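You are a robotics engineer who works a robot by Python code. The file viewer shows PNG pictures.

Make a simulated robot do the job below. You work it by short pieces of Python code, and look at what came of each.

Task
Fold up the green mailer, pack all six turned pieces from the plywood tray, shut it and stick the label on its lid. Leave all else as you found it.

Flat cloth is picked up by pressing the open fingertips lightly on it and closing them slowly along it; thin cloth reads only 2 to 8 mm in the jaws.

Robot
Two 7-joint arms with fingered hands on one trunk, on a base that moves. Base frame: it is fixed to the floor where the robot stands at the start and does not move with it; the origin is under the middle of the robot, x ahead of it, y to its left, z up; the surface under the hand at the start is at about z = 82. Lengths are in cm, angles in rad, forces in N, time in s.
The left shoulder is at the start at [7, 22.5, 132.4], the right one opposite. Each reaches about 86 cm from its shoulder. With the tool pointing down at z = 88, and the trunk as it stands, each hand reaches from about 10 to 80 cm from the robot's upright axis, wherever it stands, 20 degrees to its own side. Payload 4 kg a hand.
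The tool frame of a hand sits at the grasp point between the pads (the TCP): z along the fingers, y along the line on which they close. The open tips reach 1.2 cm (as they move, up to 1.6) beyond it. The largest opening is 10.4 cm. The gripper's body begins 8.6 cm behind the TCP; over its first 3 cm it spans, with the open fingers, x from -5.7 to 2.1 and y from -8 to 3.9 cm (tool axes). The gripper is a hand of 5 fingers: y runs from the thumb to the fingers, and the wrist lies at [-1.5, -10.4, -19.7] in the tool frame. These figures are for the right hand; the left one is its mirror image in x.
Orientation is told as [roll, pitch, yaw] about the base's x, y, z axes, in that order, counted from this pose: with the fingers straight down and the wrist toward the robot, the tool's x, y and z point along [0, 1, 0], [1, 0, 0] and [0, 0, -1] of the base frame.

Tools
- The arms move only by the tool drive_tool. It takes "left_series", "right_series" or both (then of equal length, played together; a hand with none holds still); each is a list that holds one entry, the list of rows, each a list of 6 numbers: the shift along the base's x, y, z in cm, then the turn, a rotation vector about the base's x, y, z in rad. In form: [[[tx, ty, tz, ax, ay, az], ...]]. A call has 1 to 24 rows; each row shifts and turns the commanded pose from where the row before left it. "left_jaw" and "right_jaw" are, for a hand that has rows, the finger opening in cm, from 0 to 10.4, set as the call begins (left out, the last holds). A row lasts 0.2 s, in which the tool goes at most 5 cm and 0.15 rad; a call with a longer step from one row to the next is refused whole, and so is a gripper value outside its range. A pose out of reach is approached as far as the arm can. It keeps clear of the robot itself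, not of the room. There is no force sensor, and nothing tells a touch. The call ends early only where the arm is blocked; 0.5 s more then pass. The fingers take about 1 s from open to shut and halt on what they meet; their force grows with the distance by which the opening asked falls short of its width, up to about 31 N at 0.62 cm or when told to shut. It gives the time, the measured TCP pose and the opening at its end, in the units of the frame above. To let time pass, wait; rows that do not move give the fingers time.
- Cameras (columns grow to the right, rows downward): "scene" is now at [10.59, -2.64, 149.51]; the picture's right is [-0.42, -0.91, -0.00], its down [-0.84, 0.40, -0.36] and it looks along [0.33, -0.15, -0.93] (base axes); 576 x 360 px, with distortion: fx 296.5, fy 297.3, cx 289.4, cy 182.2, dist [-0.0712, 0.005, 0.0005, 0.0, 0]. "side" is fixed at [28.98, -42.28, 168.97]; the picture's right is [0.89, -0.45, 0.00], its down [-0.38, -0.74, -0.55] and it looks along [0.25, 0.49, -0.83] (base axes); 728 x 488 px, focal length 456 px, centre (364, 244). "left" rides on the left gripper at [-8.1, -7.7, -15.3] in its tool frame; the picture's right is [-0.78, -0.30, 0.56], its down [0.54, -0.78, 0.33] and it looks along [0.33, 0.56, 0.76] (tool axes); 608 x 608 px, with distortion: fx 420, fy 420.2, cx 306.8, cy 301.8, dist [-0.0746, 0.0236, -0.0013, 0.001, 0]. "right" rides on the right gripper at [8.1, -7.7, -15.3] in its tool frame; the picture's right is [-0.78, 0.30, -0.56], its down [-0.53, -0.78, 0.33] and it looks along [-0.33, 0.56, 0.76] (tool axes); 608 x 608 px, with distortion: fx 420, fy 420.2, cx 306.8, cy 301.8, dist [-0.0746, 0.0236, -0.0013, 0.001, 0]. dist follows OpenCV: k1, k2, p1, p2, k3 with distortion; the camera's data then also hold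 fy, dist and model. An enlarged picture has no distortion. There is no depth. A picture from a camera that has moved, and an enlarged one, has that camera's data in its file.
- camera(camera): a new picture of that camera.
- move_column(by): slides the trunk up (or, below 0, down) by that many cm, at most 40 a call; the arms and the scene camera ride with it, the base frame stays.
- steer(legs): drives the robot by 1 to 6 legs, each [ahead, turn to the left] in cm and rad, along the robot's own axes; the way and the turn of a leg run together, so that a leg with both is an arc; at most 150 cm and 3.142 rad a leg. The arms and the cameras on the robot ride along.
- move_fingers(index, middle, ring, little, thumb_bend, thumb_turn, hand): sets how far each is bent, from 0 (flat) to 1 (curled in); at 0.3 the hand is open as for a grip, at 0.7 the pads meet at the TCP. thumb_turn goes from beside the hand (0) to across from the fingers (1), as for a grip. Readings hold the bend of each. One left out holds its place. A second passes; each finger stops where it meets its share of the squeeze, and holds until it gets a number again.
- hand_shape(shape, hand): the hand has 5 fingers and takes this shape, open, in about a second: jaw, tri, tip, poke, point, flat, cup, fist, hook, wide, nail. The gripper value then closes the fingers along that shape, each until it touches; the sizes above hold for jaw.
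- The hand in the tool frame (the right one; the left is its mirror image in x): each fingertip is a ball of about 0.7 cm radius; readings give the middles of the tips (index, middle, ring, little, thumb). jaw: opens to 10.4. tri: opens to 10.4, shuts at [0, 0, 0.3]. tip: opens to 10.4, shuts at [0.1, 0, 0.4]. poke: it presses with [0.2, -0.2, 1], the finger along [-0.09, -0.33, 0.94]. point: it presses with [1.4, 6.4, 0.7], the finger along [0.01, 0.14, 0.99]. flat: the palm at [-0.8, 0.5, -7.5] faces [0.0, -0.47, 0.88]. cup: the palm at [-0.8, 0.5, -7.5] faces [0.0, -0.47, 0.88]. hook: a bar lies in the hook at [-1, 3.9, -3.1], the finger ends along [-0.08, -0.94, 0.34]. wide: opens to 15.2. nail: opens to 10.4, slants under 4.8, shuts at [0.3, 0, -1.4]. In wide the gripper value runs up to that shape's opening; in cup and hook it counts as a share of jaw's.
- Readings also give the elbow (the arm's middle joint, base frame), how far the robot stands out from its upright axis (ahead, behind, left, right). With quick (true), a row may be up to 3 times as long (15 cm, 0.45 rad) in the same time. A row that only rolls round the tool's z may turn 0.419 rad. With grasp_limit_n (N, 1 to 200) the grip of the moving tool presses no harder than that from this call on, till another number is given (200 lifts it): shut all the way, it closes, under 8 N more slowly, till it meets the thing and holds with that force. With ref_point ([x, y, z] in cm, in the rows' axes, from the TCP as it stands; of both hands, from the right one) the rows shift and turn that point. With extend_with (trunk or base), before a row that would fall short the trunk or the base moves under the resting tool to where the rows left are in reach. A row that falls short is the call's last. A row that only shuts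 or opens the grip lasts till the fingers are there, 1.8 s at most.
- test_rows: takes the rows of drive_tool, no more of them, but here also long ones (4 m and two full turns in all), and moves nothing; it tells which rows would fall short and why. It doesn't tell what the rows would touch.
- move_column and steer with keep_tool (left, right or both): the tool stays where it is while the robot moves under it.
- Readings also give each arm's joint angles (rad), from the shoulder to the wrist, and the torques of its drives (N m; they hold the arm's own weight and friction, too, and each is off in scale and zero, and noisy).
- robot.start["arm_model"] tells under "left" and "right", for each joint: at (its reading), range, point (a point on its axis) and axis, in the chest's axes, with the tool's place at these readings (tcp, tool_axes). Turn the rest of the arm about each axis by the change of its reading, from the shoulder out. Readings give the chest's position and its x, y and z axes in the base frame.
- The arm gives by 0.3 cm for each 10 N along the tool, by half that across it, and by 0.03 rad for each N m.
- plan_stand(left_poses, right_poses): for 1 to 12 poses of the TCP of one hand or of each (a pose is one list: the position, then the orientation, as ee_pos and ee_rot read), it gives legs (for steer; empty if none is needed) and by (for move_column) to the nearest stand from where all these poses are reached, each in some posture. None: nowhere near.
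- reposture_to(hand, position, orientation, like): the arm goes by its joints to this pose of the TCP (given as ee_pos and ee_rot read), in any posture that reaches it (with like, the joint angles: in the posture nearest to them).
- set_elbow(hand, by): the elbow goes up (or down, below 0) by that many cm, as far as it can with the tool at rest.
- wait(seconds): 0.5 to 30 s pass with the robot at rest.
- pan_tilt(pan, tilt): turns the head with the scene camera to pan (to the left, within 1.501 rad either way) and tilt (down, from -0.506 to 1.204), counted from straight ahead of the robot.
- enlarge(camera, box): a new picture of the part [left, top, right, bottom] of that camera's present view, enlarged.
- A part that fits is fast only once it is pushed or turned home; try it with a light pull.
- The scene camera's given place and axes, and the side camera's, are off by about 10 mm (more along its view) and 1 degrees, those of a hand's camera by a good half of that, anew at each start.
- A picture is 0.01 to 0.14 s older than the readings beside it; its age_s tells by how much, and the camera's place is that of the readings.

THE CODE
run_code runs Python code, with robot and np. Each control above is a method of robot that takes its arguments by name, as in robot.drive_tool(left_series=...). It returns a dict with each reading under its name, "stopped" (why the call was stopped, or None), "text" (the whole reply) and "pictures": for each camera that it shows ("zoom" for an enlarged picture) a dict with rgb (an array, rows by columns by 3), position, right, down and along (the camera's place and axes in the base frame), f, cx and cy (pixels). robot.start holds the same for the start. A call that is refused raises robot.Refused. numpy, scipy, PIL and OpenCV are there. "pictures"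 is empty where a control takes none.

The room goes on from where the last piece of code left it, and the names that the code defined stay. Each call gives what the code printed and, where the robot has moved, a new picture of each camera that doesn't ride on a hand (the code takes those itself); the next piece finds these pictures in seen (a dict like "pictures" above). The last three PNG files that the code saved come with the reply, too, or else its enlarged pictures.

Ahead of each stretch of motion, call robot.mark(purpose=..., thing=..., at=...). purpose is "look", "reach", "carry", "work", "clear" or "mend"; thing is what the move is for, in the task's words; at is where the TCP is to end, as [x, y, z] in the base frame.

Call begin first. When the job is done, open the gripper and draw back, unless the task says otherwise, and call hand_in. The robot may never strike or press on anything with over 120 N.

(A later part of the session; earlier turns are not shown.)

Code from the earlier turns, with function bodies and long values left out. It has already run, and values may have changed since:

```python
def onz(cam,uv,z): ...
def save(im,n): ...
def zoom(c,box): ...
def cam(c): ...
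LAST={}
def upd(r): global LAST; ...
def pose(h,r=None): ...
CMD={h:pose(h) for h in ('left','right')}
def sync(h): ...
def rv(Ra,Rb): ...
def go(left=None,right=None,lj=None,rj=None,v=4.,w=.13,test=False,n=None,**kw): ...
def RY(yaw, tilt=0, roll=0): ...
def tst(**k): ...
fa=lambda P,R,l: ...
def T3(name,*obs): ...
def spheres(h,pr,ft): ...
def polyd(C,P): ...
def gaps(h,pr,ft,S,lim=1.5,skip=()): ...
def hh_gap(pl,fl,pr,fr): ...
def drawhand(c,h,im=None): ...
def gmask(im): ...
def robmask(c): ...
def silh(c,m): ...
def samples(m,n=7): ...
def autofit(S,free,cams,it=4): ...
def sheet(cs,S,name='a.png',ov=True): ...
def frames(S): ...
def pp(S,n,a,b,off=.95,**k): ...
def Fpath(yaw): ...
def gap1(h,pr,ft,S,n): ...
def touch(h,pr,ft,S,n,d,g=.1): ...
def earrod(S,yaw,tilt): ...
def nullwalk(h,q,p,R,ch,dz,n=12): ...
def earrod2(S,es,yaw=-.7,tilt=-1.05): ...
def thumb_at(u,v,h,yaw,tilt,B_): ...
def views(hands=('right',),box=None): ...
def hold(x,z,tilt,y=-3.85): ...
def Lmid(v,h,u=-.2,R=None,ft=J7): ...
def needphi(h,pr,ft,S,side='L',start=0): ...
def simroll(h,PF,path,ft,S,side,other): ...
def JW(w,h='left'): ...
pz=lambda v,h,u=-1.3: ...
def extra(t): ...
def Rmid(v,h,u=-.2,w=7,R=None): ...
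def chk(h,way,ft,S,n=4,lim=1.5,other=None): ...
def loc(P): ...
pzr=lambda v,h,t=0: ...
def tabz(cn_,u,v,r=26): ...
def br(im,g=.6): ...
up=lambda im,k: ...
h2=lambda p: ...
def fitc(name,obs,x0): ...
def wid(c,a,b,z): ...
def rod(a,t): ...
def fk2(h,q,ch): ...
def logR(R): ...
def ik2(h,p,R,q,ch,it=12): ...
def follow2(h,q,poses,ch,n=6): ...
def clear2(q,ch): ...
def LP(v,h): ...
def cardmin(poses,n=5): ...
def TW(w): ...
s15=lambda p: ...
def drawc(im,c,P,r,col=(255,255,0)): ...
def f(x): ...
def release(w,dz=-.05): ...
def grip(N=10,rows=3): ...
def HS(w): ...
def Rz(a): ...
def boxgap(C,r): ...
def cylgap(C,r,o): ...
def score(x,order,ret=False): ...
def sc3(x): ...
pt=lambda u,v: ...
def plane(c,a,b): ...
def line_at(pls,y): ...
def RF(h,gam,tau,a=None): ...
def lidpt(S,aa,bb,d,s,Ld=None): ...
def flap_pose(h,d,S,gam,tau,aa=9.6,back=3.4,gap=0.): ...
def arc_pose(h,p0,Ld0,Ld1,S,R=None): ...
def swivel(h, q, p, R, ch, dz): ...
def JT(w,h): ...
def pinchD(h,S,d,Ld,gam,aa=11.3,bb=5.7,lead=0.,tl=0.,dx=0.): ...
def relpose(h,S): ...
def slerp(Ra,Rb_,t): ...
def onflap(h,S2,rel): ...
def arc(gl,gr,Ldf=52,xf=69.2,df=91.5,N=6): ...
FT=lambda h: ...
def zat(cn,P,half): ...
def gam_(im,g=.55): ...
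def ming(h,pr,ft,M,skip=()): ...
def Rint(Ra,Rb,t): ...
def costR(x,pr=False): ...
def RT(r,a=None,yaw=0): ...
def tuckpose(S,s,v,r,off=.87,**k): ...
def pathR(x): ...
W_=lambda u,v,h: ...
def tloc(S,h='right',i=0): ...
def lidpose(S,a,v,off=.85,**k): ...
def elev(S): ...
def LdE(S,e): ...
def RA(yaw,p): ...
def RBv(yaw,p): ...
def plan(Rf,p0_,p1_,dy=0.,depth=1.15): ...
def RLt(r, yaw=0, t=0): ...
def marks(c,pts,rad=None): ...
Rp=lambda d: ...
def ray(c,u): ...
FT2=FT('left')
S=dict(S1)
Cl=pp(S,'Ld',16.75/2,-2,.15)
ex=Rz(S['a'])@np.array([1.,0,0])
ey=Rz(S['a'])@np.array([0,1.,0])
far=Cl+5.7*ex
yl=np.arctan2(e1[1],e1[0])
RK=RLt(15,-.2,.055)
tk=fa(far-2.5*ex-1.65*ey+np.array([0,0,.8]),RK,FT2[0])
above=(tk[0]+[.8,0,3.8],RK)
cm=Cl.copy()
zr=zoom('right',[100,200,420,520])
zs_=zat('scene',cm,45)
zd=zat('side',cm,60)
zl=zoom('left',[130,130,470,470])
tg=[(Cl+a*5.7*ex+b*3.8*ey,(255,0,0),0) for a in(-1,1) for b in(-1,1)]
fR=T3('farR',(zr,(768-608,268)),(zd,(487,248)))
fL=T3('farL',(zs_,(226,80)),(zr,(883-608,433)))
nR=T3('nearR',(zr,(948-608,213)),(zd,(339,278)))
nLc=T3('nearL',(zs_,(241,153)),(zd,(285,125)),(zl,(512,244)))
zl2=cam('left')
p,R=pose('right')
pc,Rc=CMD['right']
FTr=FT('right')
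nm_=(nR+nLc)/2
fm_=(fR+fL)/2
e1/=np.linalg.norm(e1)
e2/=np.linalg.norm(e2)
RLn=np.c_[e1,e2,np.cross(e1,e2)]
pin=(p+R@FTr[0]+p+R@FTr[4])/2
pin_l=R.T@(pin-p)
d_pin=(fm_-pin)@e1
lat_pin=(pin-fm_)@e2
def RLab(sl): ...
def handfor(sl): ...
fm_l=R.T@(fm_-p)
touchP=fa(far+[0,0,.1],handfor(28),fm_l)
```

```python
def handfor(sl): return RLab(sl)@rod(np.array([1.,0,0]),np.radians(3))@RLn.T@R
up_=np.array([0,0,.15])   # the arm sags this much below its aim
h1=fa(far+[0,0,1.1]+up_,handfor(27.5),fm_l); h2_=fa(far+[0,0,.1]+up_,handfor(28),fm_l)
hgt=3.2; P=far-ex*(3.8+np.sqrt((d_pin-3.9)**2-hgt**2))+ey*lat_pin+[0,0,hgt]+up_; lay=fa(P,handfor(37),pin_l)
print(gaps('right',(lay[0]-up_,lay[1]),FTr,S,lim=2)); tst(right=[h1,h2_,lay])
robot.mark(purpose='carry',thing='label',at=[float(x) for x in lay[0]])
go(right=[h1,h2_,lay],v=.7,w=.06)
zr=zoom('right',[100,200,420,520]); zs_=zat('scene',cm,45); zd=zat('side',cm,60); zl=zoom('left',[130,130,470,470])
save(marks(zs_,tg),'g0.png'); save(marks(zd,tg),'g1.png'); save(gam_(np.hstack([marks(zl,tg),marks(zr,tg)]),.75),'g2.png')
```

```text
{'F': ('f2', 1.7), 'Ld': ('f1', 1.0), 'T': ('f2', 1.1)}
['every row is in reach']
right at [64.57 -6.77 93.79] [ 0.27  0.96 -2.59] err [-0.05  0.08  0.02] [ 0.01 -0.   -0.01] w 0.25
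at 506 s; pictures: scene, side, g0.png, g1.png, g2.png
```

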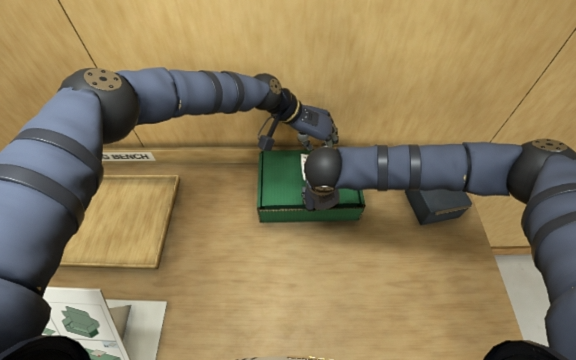

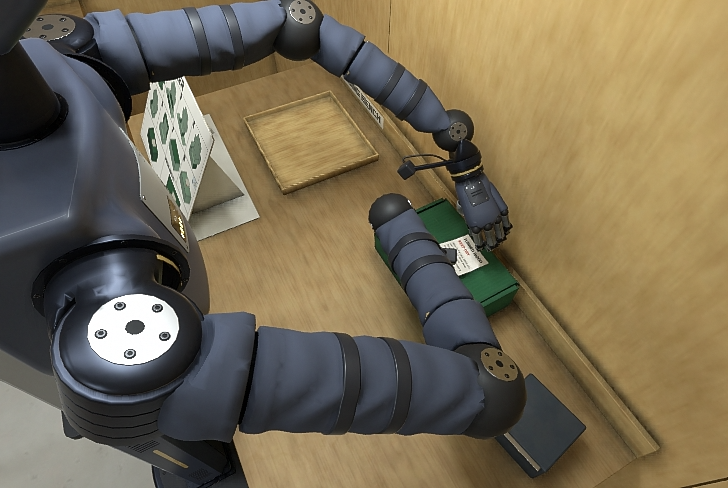

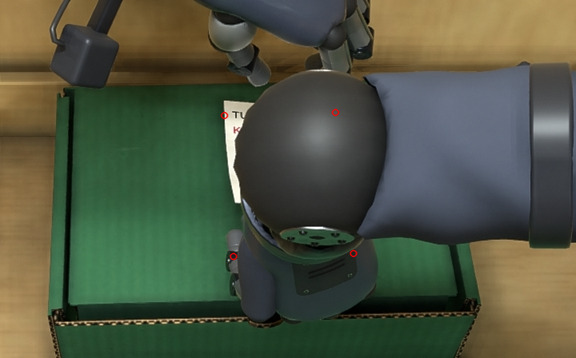

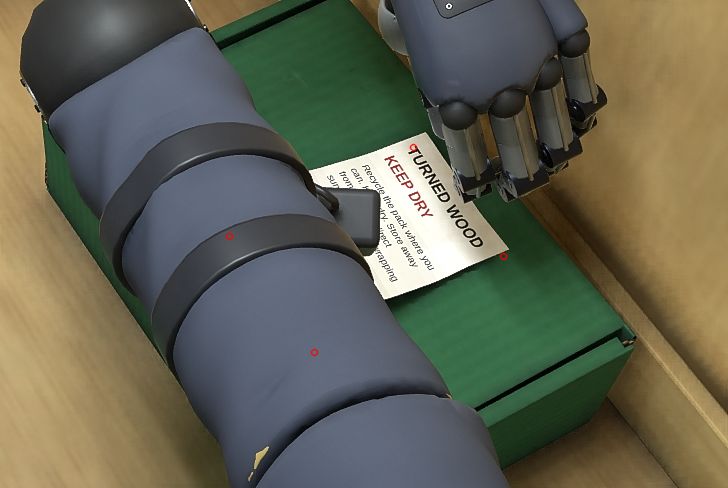

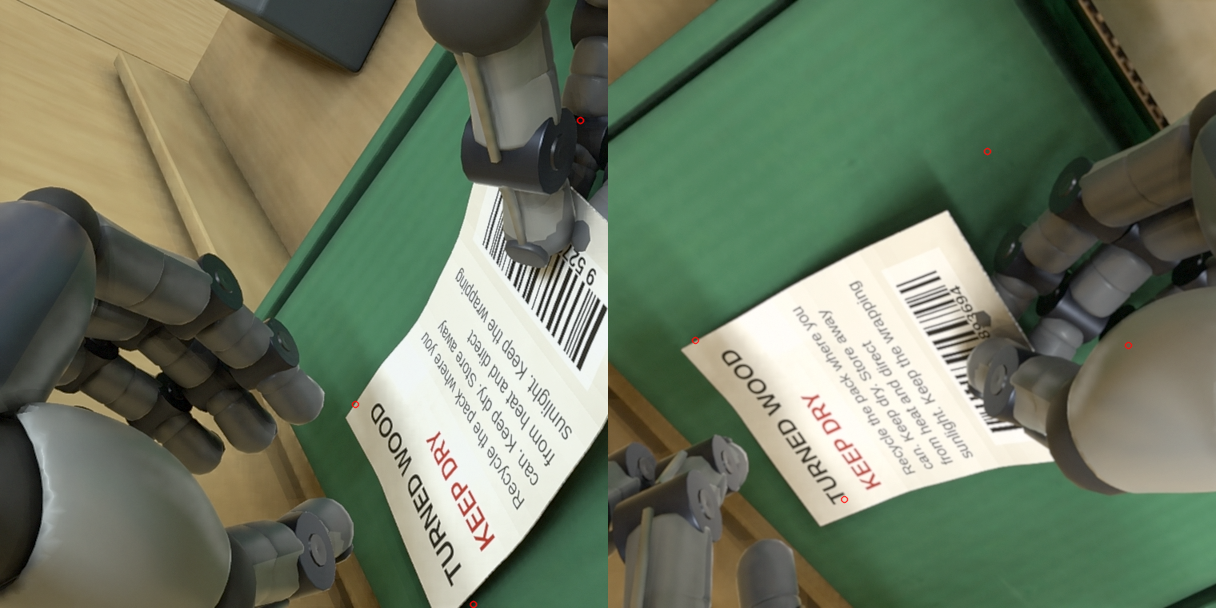

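```python
fR=T3('farR',(zr,(681-608,349)),(zd,(509,250)),(zl,(346,417)))
fL=T3('farL',(zs_,(223,100)),(zr,(821-608,526)),(zd,(426,132)))
nR=T3('nearR',(zr,(948-608,211)),(zl,(475,184)))
e=fL-fR; print('yaw',np.arctan2(-e[0],e[1]),'box',S['a'],'mid',(fL+fR)/2,'target',far,'right edge yaw',np.arctan2(fR[1]-nR[1],fR[0]-nR[0]))
```

```text
farR [ 74.86 -10.46  89.96] [0.07 0.07 0.03]
farL [74.82 -2.86 90.67] [0.03 0.05 0.03]
nearR [ 65.09 -10.52  91.8 ] [0.76 0.76]
yaw 0.004562517506068234 box 0.032274565853939306 mid [74.84 -6.66 90.31] target [74.2  -6.75 89.93] right edge yaw 0.005688960630303995
at 506 s; pictures: none, as the robot has not moved
```

```python
print(hh_gap(tk,FT2,pose('right'),FT('right')))
robot.mark(purpose='work',thing='label (press its far end onto the lid)',at=[float(x) for x in tk[0]])
go(left=[(tk[0]+[0,0,1.2],RK),(tk[0]+[0,0,-.6],RK)],v=.7)
p,R=pose('left'); print((p+FT('left')@R.T).round(2),LAST['left_joint torques'])
zr=zoom('right',[100,200,420,520]); zd=zat('side',cm,60); zl=zoom('left',[170,170,470,470])
save(marks(zd,tg),'g1.png'); save(gam_(np.hstack([marks(zl,tg),marks(zr,tg)]),.75),'g2.png')
```

```text
('palm', 'th', 3.5)
left at [72.53 -6.84 91.25] [ 0.27 -0.05 -1.75] err [-0.02 -0.02  0.67] [-0.   -0.01  0.  ] w 2.1
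[[71.74 -8.5  90.8 ]
 [73.4  -8.73 91.22]
 [74.86 -9.02 92.07]
 [76.   -9.37 93.65]
 [72.87 -5.15 90.88]] [14.07, -1.19, 3.19, -1.0, -0.28, -0.39, -0.06]
at 507 s; pictures: scene, side, g1.png, g2.png
```

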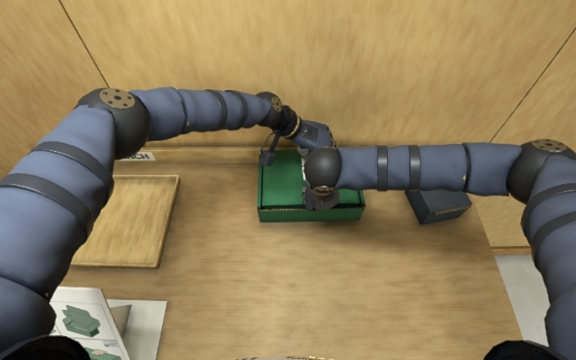

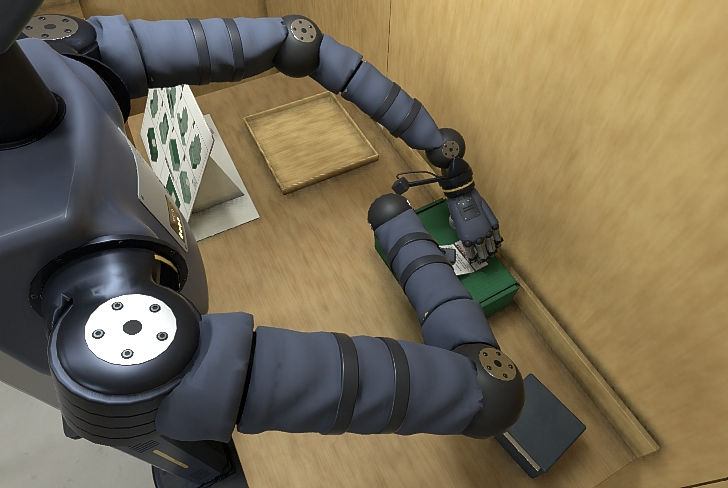

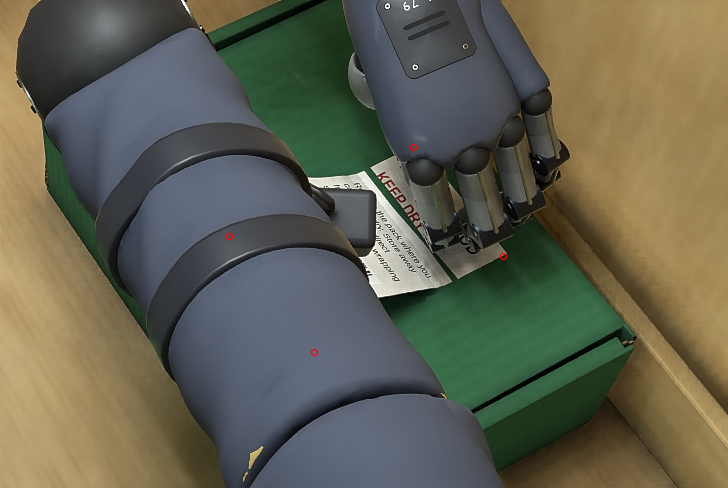

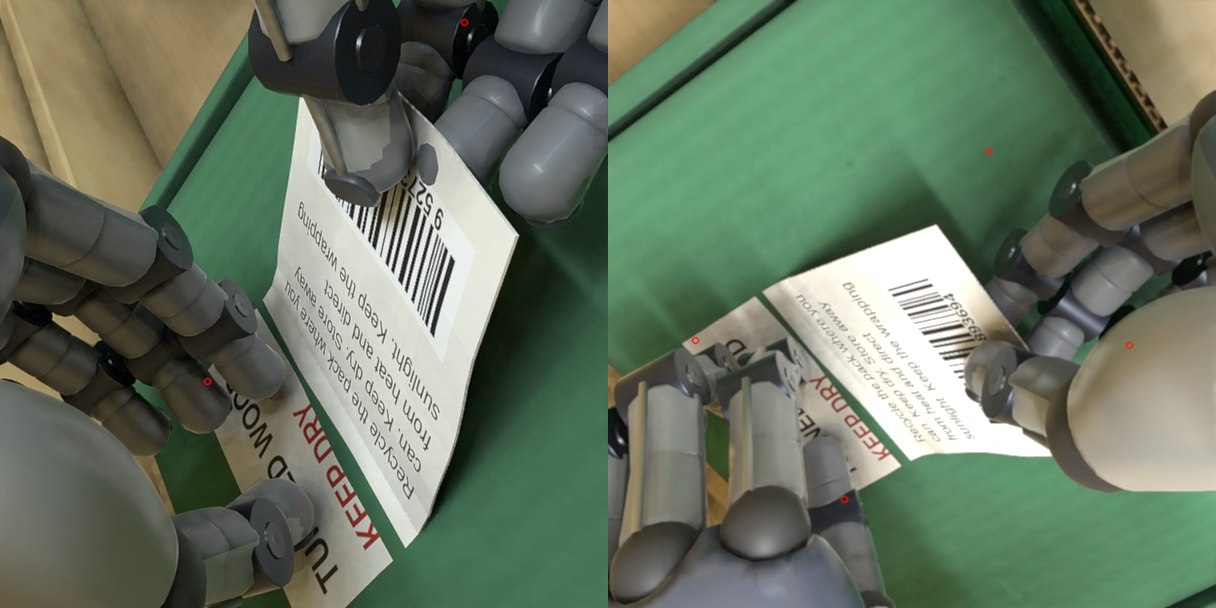

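```python
pc,Rc=CMD['right']
robot.mark(purpose='clear',thing='label',at=[float(x) for x in pc-ex*3])
r=upd(robot.move_fingers(hand='right',thumb_bend=.5)); print(LAST['right_fingertips'])
go(right=[(pc-ex*3.0+[0,0,.05],Rc)],v=.5)
print(LAST['right_fingertips'],LAST['left_fingertips'][0],pose('left')[0])
zr=zoom('right',[60,160,420,520]); zd=zat('side',cm,60); zl=zoom('left',[170,130,510,470])
save(marks(zd,tg),'g1.png'); save(gam_(np.hstack([marks(zl,tg),marks(zr,tg)]),.75),'g2.png')
```

```text
[[0.61, 1.22, 0.4], [-1.12, 0.62, 0.39], [-2.78, 0.63, -0.02], [-4.22, 0.85, -1.19], [-0.3, -3.09, 0.4]]
right at [61.63 -7.03 93.54] [ 0.27  0.96 -2.59] err [ 0.01 -0.08 -0.28] [ 0.01 -0.01 -0.  ] w 3.32
[[0.58, 1.33, 0.37], [-1.04, 0.71, 0.4], [-2.78, 0.63, -0.02], [-4.22, 0.85, -1.19], [-0.27, -3.48, 0.45]] [-0.61, 1.75, 0.4] [72.3  -7.03 91.35]
at 511 s; pictures: scene, side, g1.png, g2.png
```

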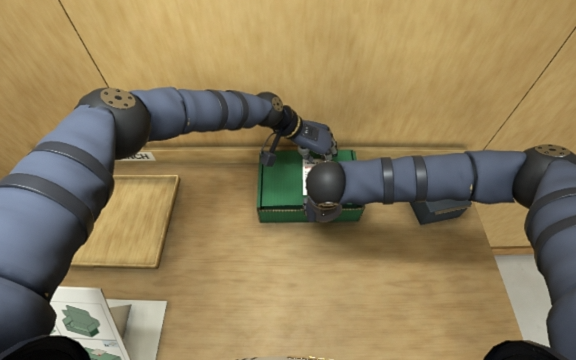

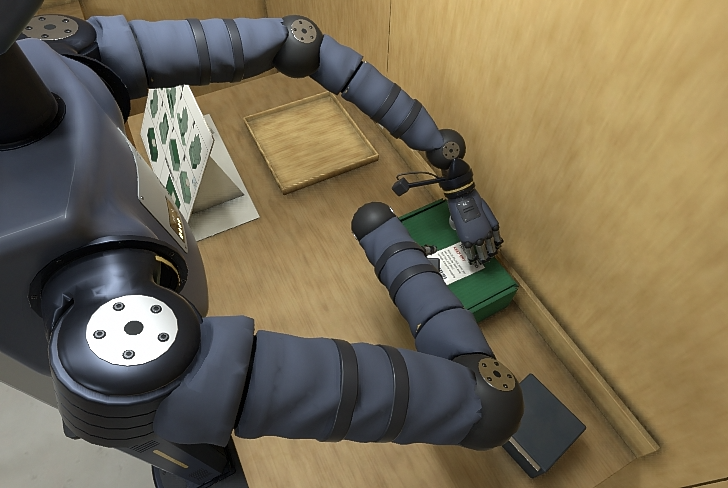

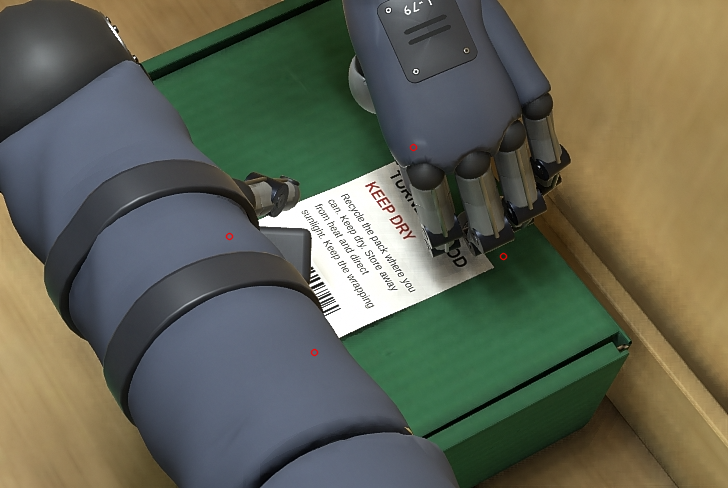

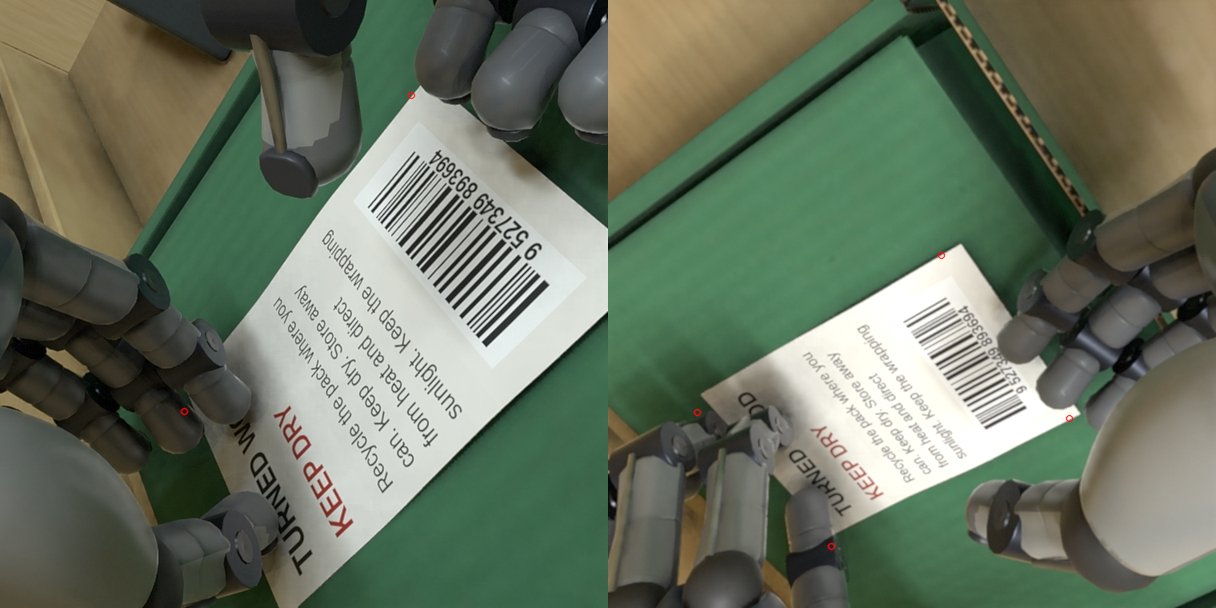

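```python
fR=T3('farR',(zr,(701-608,392)),(zd,(493,268)))
nR=T3('nearR',(zr,(961-608,244)),(zd,(340,337)))
zs_=zat('scene',cm,45); zl2=cam('left'); save(zs_['rgb'],'g0.png'); save(gam_(zl2['rgb'],.75),'g1.png')
fL=T3('farL',(zl,(298,607)),(zr,(826-608,535)))
nLc=onz(zr,(1081-608,410),89.95); print('nearL',nLc)
V=views(('left','right')); S1=autofit(S,['x','y','a'],V)
pc,Rc=CMD['right']; ch=LAST['chest position']
Rrest=Rint(Rc,RT(55),.6); WRr=[(pc+[-3,-.5,2.2],Rc),(np.array([53,-16,100.]),Rint(Rc,Rrest,.45)),(np.array([50,-28,103.]),Rrest)]
chk('right',WRr,JT(7,'right'),S1,n=3,lim=2,other=(pose('left'),FT('left'))); tst(right=WRr)
for q,e_,a in follow2('right',np.array(LAST['right_joint angles']),WRr,ch,2): print(q.round(2),round(e_,2),fk2('right',q,ch)[2][3].round(0))
```

```text
farR [ 73.09 -11.22  90.53] [0.07 0.07]
nearR [ 60.21 -13.43  97.73] [0.92 0.92]
farL [73.76 -3.46 89.75] [0.2 0.2]
nearL [62.13 -3.39 89.95]
{'x': 67.45, 'y': -4.97, 'a': 0.025} n 128 med 0.11
[60.6 -7.1 94.6] {'F': ('tip1', 0.2), 'Ld': ('tip0', 1.0), 'T': ('tip0', 1.0)} 
[59.6 -7.3 95.3] {'F': ('tip1', 1.0)} 
['every row is in reach']
[ 1.18  0.5  -1.75  1.97  0.74 -1.42 -1.9 ] 0.0 [ 46. -37. 121.]
[ 1.19  0.51 -1.74  2.04  0.75 -1.46 -1.87] 0.0 [ 46. -37. 121.]
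[ 1.15  0.75 -1.67  2.23  0.75 -1.36 -1.73] 0.01 [ 42. -44. 122.]
[ 1.1   1.01 -1.6   2.39  0.77 -1.19 -1.64] 0.02 [ 36. -49. 124.]
[ 1.03  1.36 -1.53  2.44  0.89 -0.83 -1.64] 0.0 [ 26. -54. 128.]
[ 0.98  1.66 -1.53  2.4   1.27 -0.46 -1.87] 0.01 [ 18. -56. 133.]
at 511 s; pictures: scene, side, g0.png, g1.png
```

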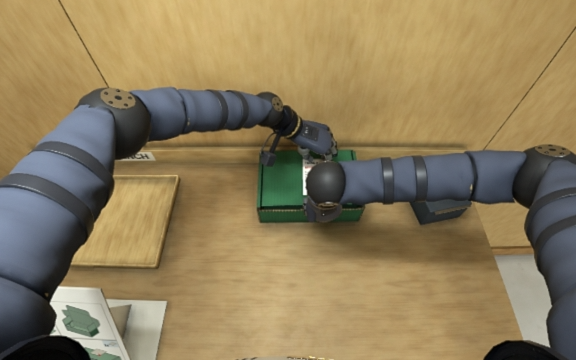

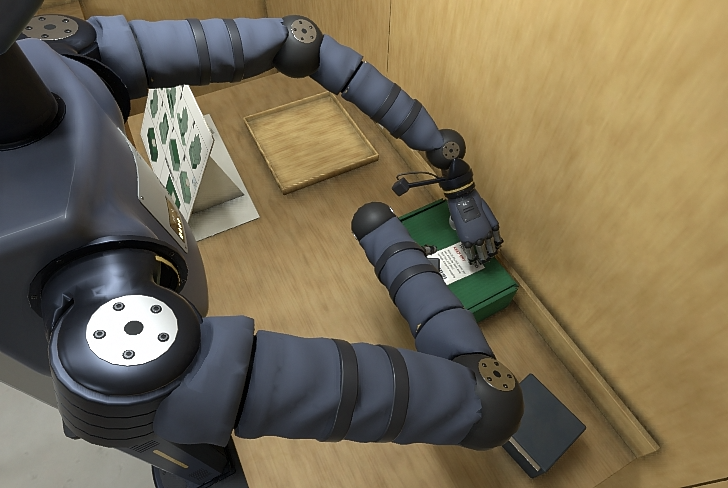

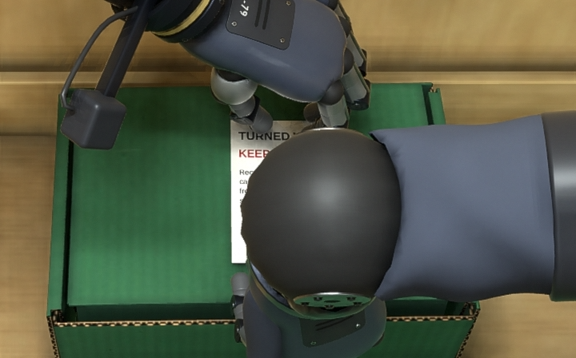

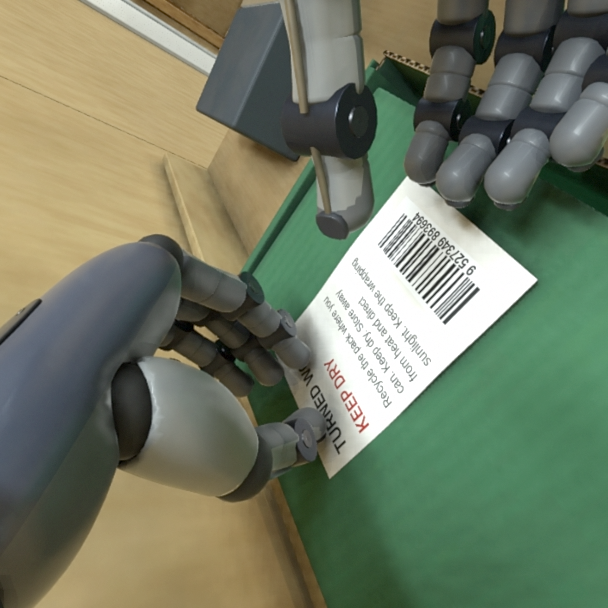

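```python
S=dict(S1)
Rrest=Rint(Rc,RT(55),.35)
robot.mark(purpose='clear',thing='label',at=[54.,-27.,101.])
go(right=[(pc+[-2.5,-1,3.2],Rc)],v=2.)
go(right=[(np.array([55,-17,100.]),Rint(Rc,Rrest,.5)),(np.array([54,-27,101.]),Rrest)],rj=7,v=3.)
zs_=zat('scene',cm,45); zd=zat('side',cm,60); save(marks(zs_,tg),'g0.png'); save(marks(zd,tg),'g1.png'); save(gam_(zoom('left',[260,150,560,500])['rgb'],.75),'g2.png')
```

```text
right at [59.13 -7.97 96.85] [ 0.27  0.96 -2.59] err [ 0.01 -0.02 -0.17] [ 0.01 -0.01 -0.  ] w 3.37
right at [ 53.86 -27.11 100.85] [-0.59  0.88  2.58] err [-0.14 -0.11 -0.15] [ 0.   -0.   -0.01] w 6.87
at 515 s; pictures: scene, side, g0.png, g1.png, g2.png
```

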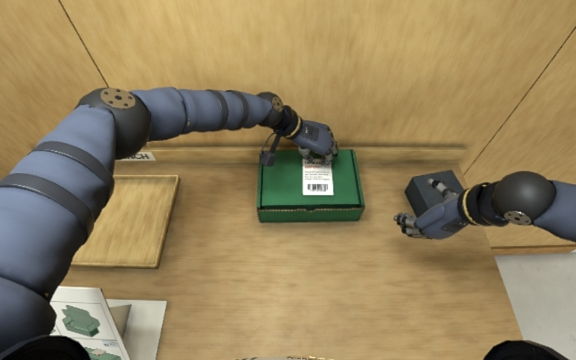

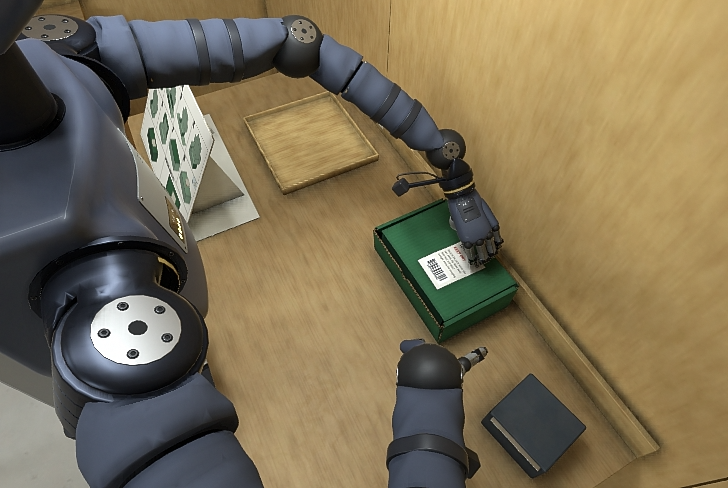

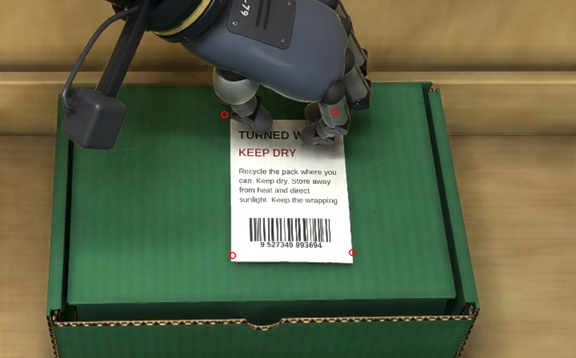

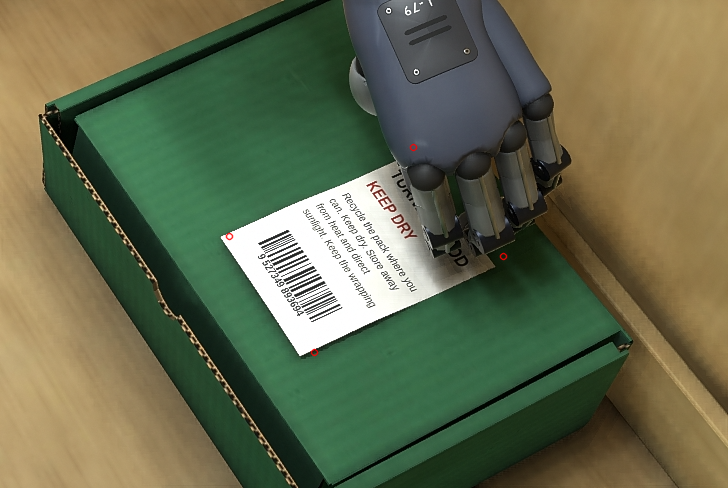

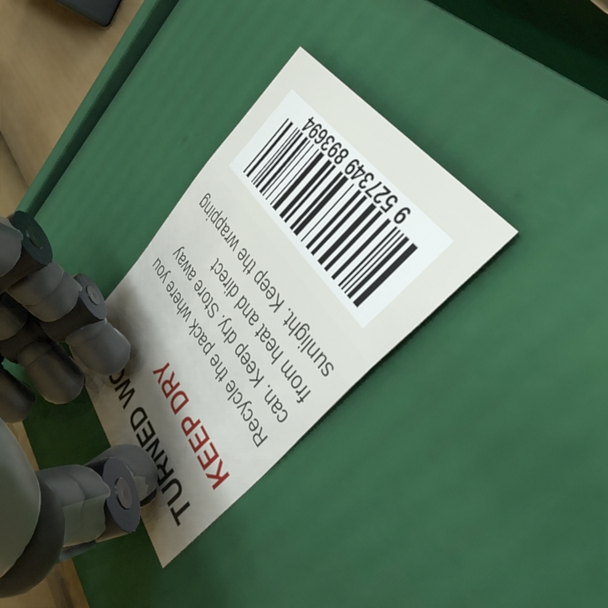

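```python
zl=zoom('left',[260,150,560,500])
nLc=T3('nearL',(zs_,(232,263)),(zd,(221,237)),(zl,(519,232)))
nR=T3('nearR',(zs_,(353,263)),(zd,(299,355)),(zl,(301,46)))
fL=T3('farL',(zs_,(230,121)),(zl,(163,568)))
lx=fL-nLc; lx[2]=0; lx/=np.linalg.norm(lx); ly=np.array([-lx[1],lx[0],0]); yl=np.arctan2(lx[1],lx[0]); n0=(nLc+nR)/2; print('yaw',yl,n0)
RD=Rz(yl)@rod(np.array([0,1.,0]),np.radians(1.))@RY(-np.pi/2,0)
zc=lambda x:np.interp(x,[62,65.5,72],[90.66,90.74,90.84])-.55+.37     # TCP aim: tips 0.55 cm below first touch
def dab(s): P=n0+lx*s; return np.array([P[0],P[1],zc(P[0])])
for s in (1.2,3.7,7.3,9.9):
    pr=(dab(s),RD); C,rr,nm=spheres('left',pr,JT(4.6,'left')); print(s,pr[0].round(2),'wall',round(float((80.2-C[:,0]-rr).min()),1),hh_gap(pr,JT(4.6,'left'),pose('right'),FT('right')))
o=follow2('left',np.array(LAST['left_joint angles']),[(dab(s),RD) for s in (9.9,1.2)],ch,2)
for q,e_,a in o: print(q.round(2),round(e_,2),round(float(clear2(q,ch)),1))
```

```text
nearL [62.29 -3.23 89.78] [0.13 0.1  0.05]
nearR [ 62.18 -10.81  89.93] [0.11 0.09 0.07]
farL [73.74 -3.36 89.82] [0.13 0.13]
yaw -0.011155514199740276 [62.23 -7.02 89.86]
1.2 [63.43 -7.03 90.51] wall 10.0 ('f0', 'tip2', 15.1)
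3.7 [65.93 -7.06 90.57] wall 7.5 ('f0', 'tip2', 16.8)
7.3 [69.53 -7.1  90.62] wall 3.9 ('f0', 'tip2', 19.6)
9.9 [72.13 -7.13 90.66] wall 1.3 ('f0', 'tip2', 21.7)
[ 1.39  0.   -2.13  0.76 -0.49  0.68  1.64] 0.01 15.3
[ 1.35 -0.09 -2.16  0.54 -0.45  0.85  1.74] 0.0 15.2
[ 1.45  0.03 -2.22  0.93 -0.48  0.63  1.86] 0.0 16.2
[ 1.52  0.08 -2.28  1.19 -0.51  0.46  1.95] 0.02 17.1
at 515 s; pictures: 1186_zoom.png
```

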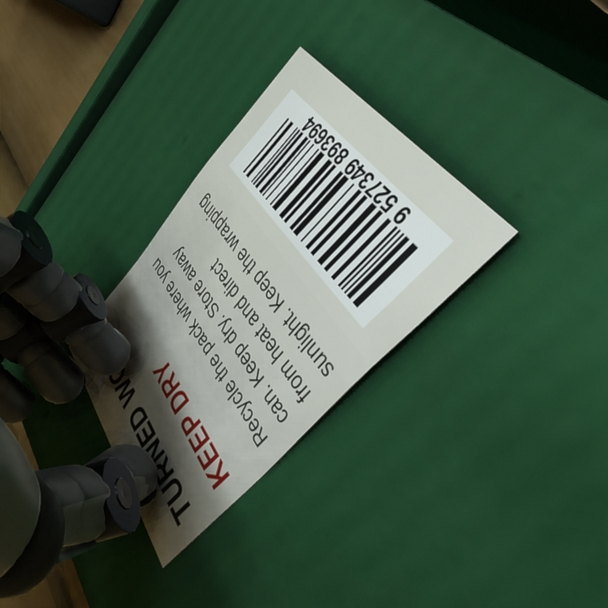

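```python
def play(h,poses,jaw=None):
    p,R=CMD[h]; rows=[]
    for p2,R2 in poses: rows.append([float(x) for x in np.r_[p2-p,rv(R,R2)]]); p,R=np.array(p2,float),R2
    a={h+'_series':[rows]}
    if jaw is not None: a[h+'_jaw']=jaw
    r=upd(robot.drive_tool(**a))
    if r.get('stopped'): print('stopped',r['stopped']); sync(h); return False
    CMD[h]=(p,R); pp_,RR=pose(h); print(h,pp_,'err',(pp_-p).round(2),(pp_+FT(h)@RR.T)[[0,1,4]].round(2).tolist()); return True
def hop(a,b,lift=1.7):
    (pa,Ra),(pb,Rb)=a,b; u=np.array([0,0,1.])
    return [(pa+u*lift*.6,Ra),(pa*.7+pb*.3+u*lift,Rint(Ra,Rb,.4)),(pa*.1+pb*.9+u*lift,Rint(Ra,Rb,.9)),(pb+u*lift*.5,Rb),(pb,Rb),(pb,Rb)]
pl0,Rl0=CMD['left']
RD10=Rz(yl)@rod(np.array([0,1.,0]),np.radians(-9.))@RY(-np.pi/2,.02)
d0=(dab(10.3)+[0,0,.08],RD10); C,rr,nm=spheres('left',d0,JT(4.4,'left')); print('wall',(80.2-C[:,0]-rr).min())
robot.mark(purpose='work',thing='label (press it down all over)',at=[float(x) for x in dab(1.3)])
play('left',[(pl0+[0,0,.9],Rl0),(pl0+[0,0,1.8],Rl0)])
up0=CMD['left']; u=np.array([0,0,1.])
seq=[(up0[0]*.6+(d0[0]+u*1.7)*.4,Rint(Rl0,RD10,.35)),(up0[0]*.25+(d0[0]+u*1.7)*.75,Rint(Rl0,RD10,.7)),(d0[0]+u*1.7,RD10),(d0[0]+u*.85,RD10),d0,d0]
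D=[d0]+[(dab(s),RD) for s in (7.3,3.7,1.3)]
for a,b in zip(D[:-1],D[1:]): seq+=hop(a,b)
play('left',seq,jaw=4.4)
zs_=zat('scene',cm,45); zd=zat('side',cm,60); save(zs_['rgb'],'g0.png'); save(zd['rgb'],'g1.png'); save(gam_(np.hstack([cam('left')['rgb'],cam('right')['rgb']]),.75),'g2.png')
```

```text
wall 2.907922893766178
left [72.62 -6.93 92.43] err [ 0.07 -0.11  0.05] [[71.82, -8.59, 91.98], [73.49, -8.82, 92.4], [73.09, -4.97, 92.02]]
left [63.58 -6.95 91.01] err [0.05 0.09 0.49] [[62.97, -9.83, 90.58], [64.73, -9.77, 90.73], [63.67, -3.95, 90.71]]
at 521 s; pictures: scene, side, g0.png, g1.png, g2.png
```

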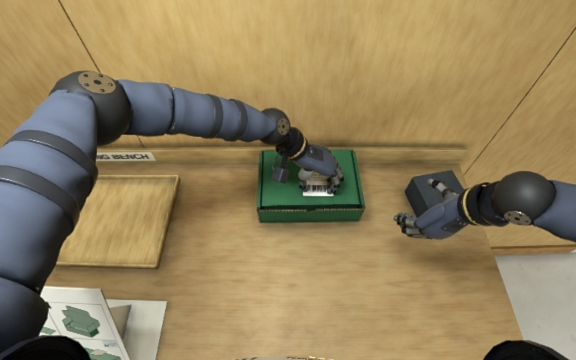

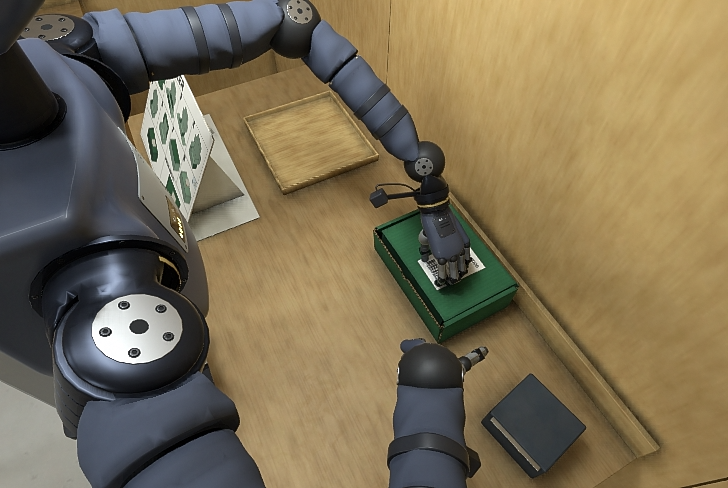

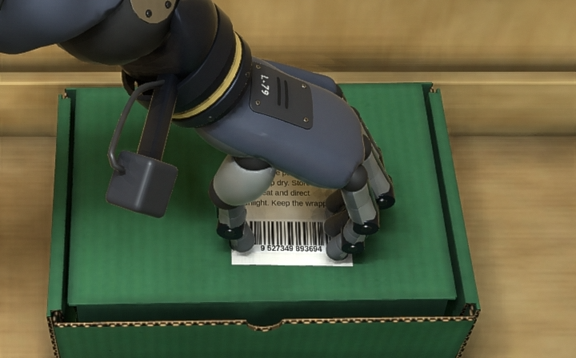

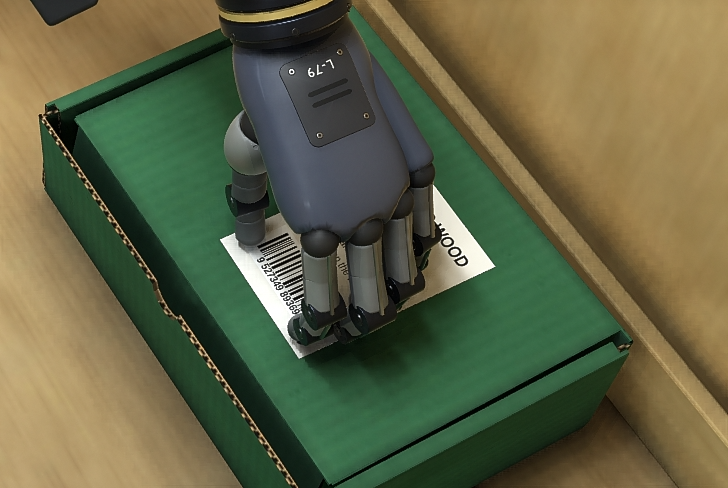

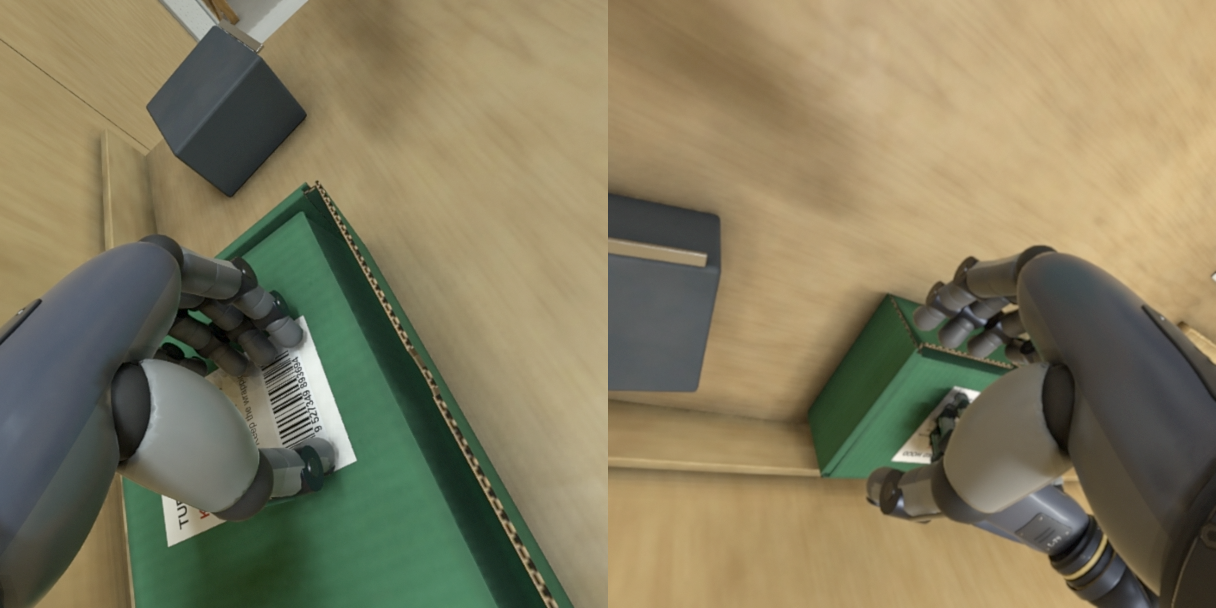

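```python
pl0,Rl0=CMD['left']
robot.mark(purpose='work',thing='label (press it down all over)',at=[float(x) for x in d0[0]])
play('left',[(pl0+u*.9,Rl0),(pl0+u*1.7,Rl0)])
D=[(dab(s),RD) for s in (1.5,3.9,7.3)]+[d0]
seq=[(D[0][0]+u*1.7,RD),(D[0][0]+u*1.5,RD),(D[0][0]+u*1.2,RD),(D[0][0]+u*.7,RD),D[0],D[0]]
for a,b in zip(D[:-1],D[1:]): seq+=hop(a,b)
ok=play('left',seq,jaw=.8)
ch=LAST['chest position']; pl0,Rl0=CMD['left']
Rr_=RLt(22,.15,.1); WLo=[(pl0+[-.3,.3,3],Rl0),(np.array([66,4,99.]),Rint(Rl0,Rr_,.5)),(np.array([60,16,103.]),Rr_)]
print(cardmin(WLo)); tst(left=WLo)
```

```text
left [63.36 -7.03 92.29] err [-0.17  0.01  0.07] [[62.74, -9.91, 91.86], [64.41, -10.0, 91.91], [63.37, -4.08, 91.91]]
left [72.44 -7.05 91.25] err [-0.09  0.09  0.51] [[71.98, -8.12, 90.8], [73.61, -8.17, 91.0], [72.57, -5.86, 90.93]]
(11.1, array([ 1.92,  0.95, -2.41,  2.07, -1.89,  0.17,  2.86]), np.float64(0.09))
['every row is in reach']
at 527 s; pictures: scene, side
```

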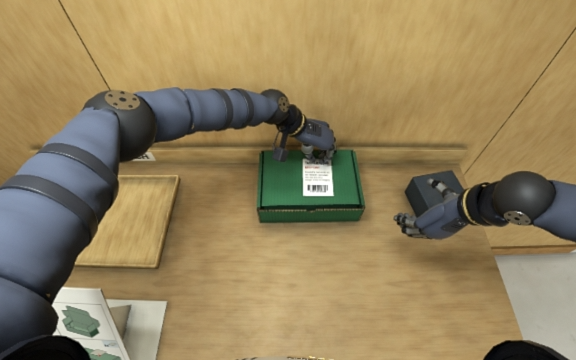

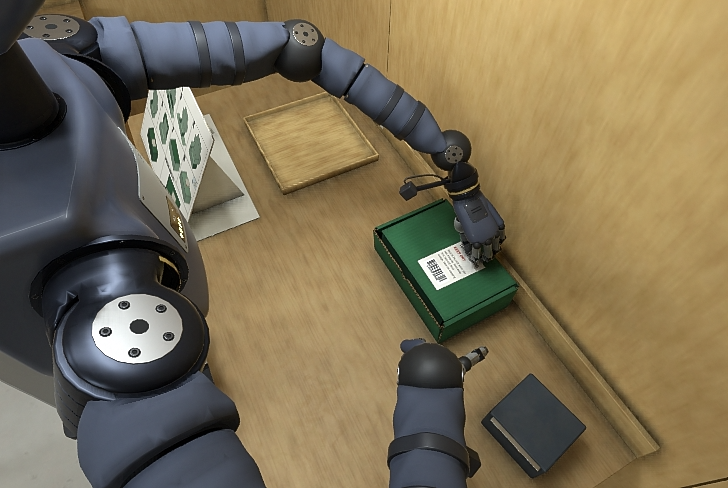

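```python
WLo=[(pl0+[-.3,.3,2.5],Rl0),(np.array([69.5,0,97.5]),Rint(Rl0,RD,.5))]
robot.mark(purpose='clear',thing='label',at=[69.5,0.,97.5])
go(left=WLo,v=2.)
zs_=zat('scene',cm,42); zd=zat('side',cm,45); zl=zoom('left',[200,60,560,440]); zr=zoom('right',[230,330,440,520])
save(zd['rgb'],'g0.png'); save(zs_['rgb'],'g1.png'); save(gam_(np.hstack([zl['rgb'],zr['rgb']]),.75),'g2.png')
```

```text
left at [69.46  0.06 97.69] [ 0.08 -0.01 -1.58] err [-0.04  0.06  0.19] [-0.   -0.01  0.  ] w 0.75
at 528 s; pictures: scene, side, g0.png, g1.png, g2.png
```

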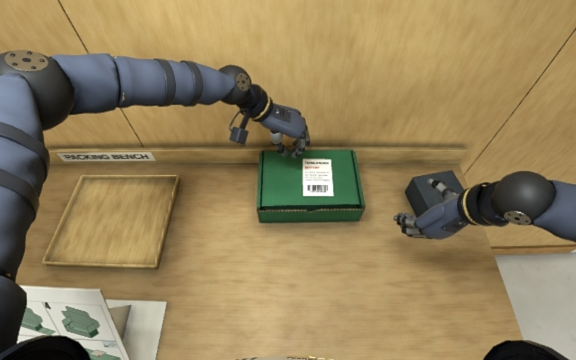

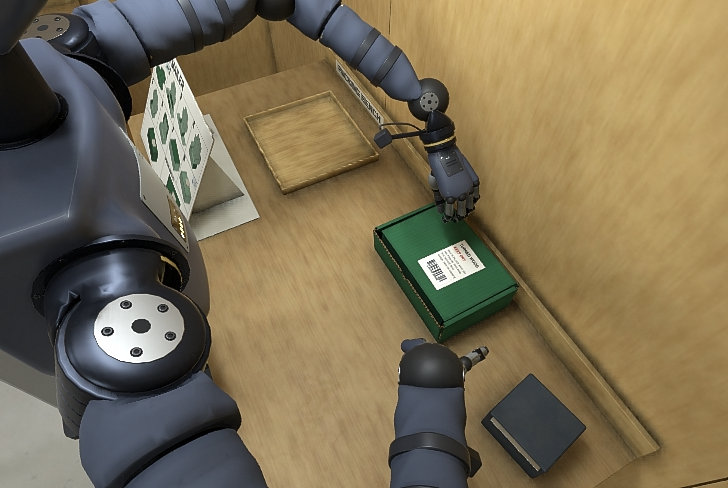

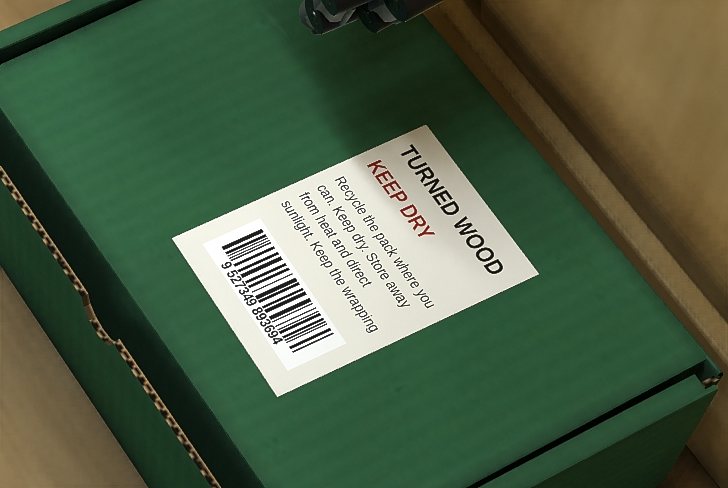

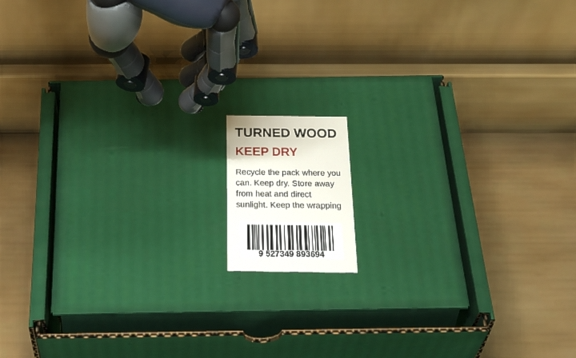

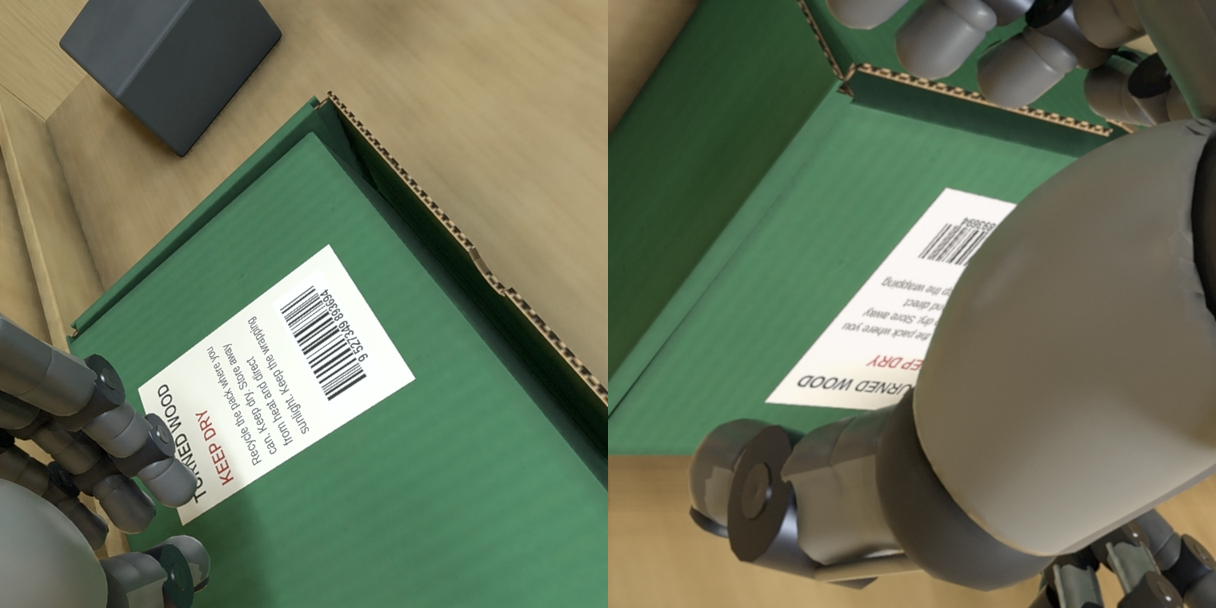

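```python
WLo=[(np.array([66,8,100.]),RD),(np.array([61,18,102.]),RD)]
cmn=cardmin(WLo); print(cmn)
if cmn[0]>6:
    robot.mark(purpose='clear',thing='green mailer',at=[61.,18.,102.])
    go(left=WLo,lj=7,v=3.)
a0=robot.start['pictures']['side']['rgb']; a1=cam('side')['rgb']
save(np.hstack([a0,a1]),'g0.png')
V=views(('left',)); S1=autofit(S,['x','y','a','K','F'],V); sheet(V[:2],S1,ov=False,name='e.png')
print(LAST['left_width'],LAST['right_width'])
```

```text
(18.1, array([ 1.77,  0.85, -2.19,  1.67, -0.77,  0.77,  1.89]), np.float64(0.0))
left at [ 60.8   17.96 101.96] [-0.01 -0.   -1.58] err [-0.2  -0.04 -0.04] [-0. -0.  0.] w 7.2
{'x': 67.43, 'y': -4.91, 'a': 0.027, 'K': 84.5, 'F': 91.3} n 229 med 0.09
7.2 6.87
at 530 s; pictures: scene, side, g0.png, e.png
```

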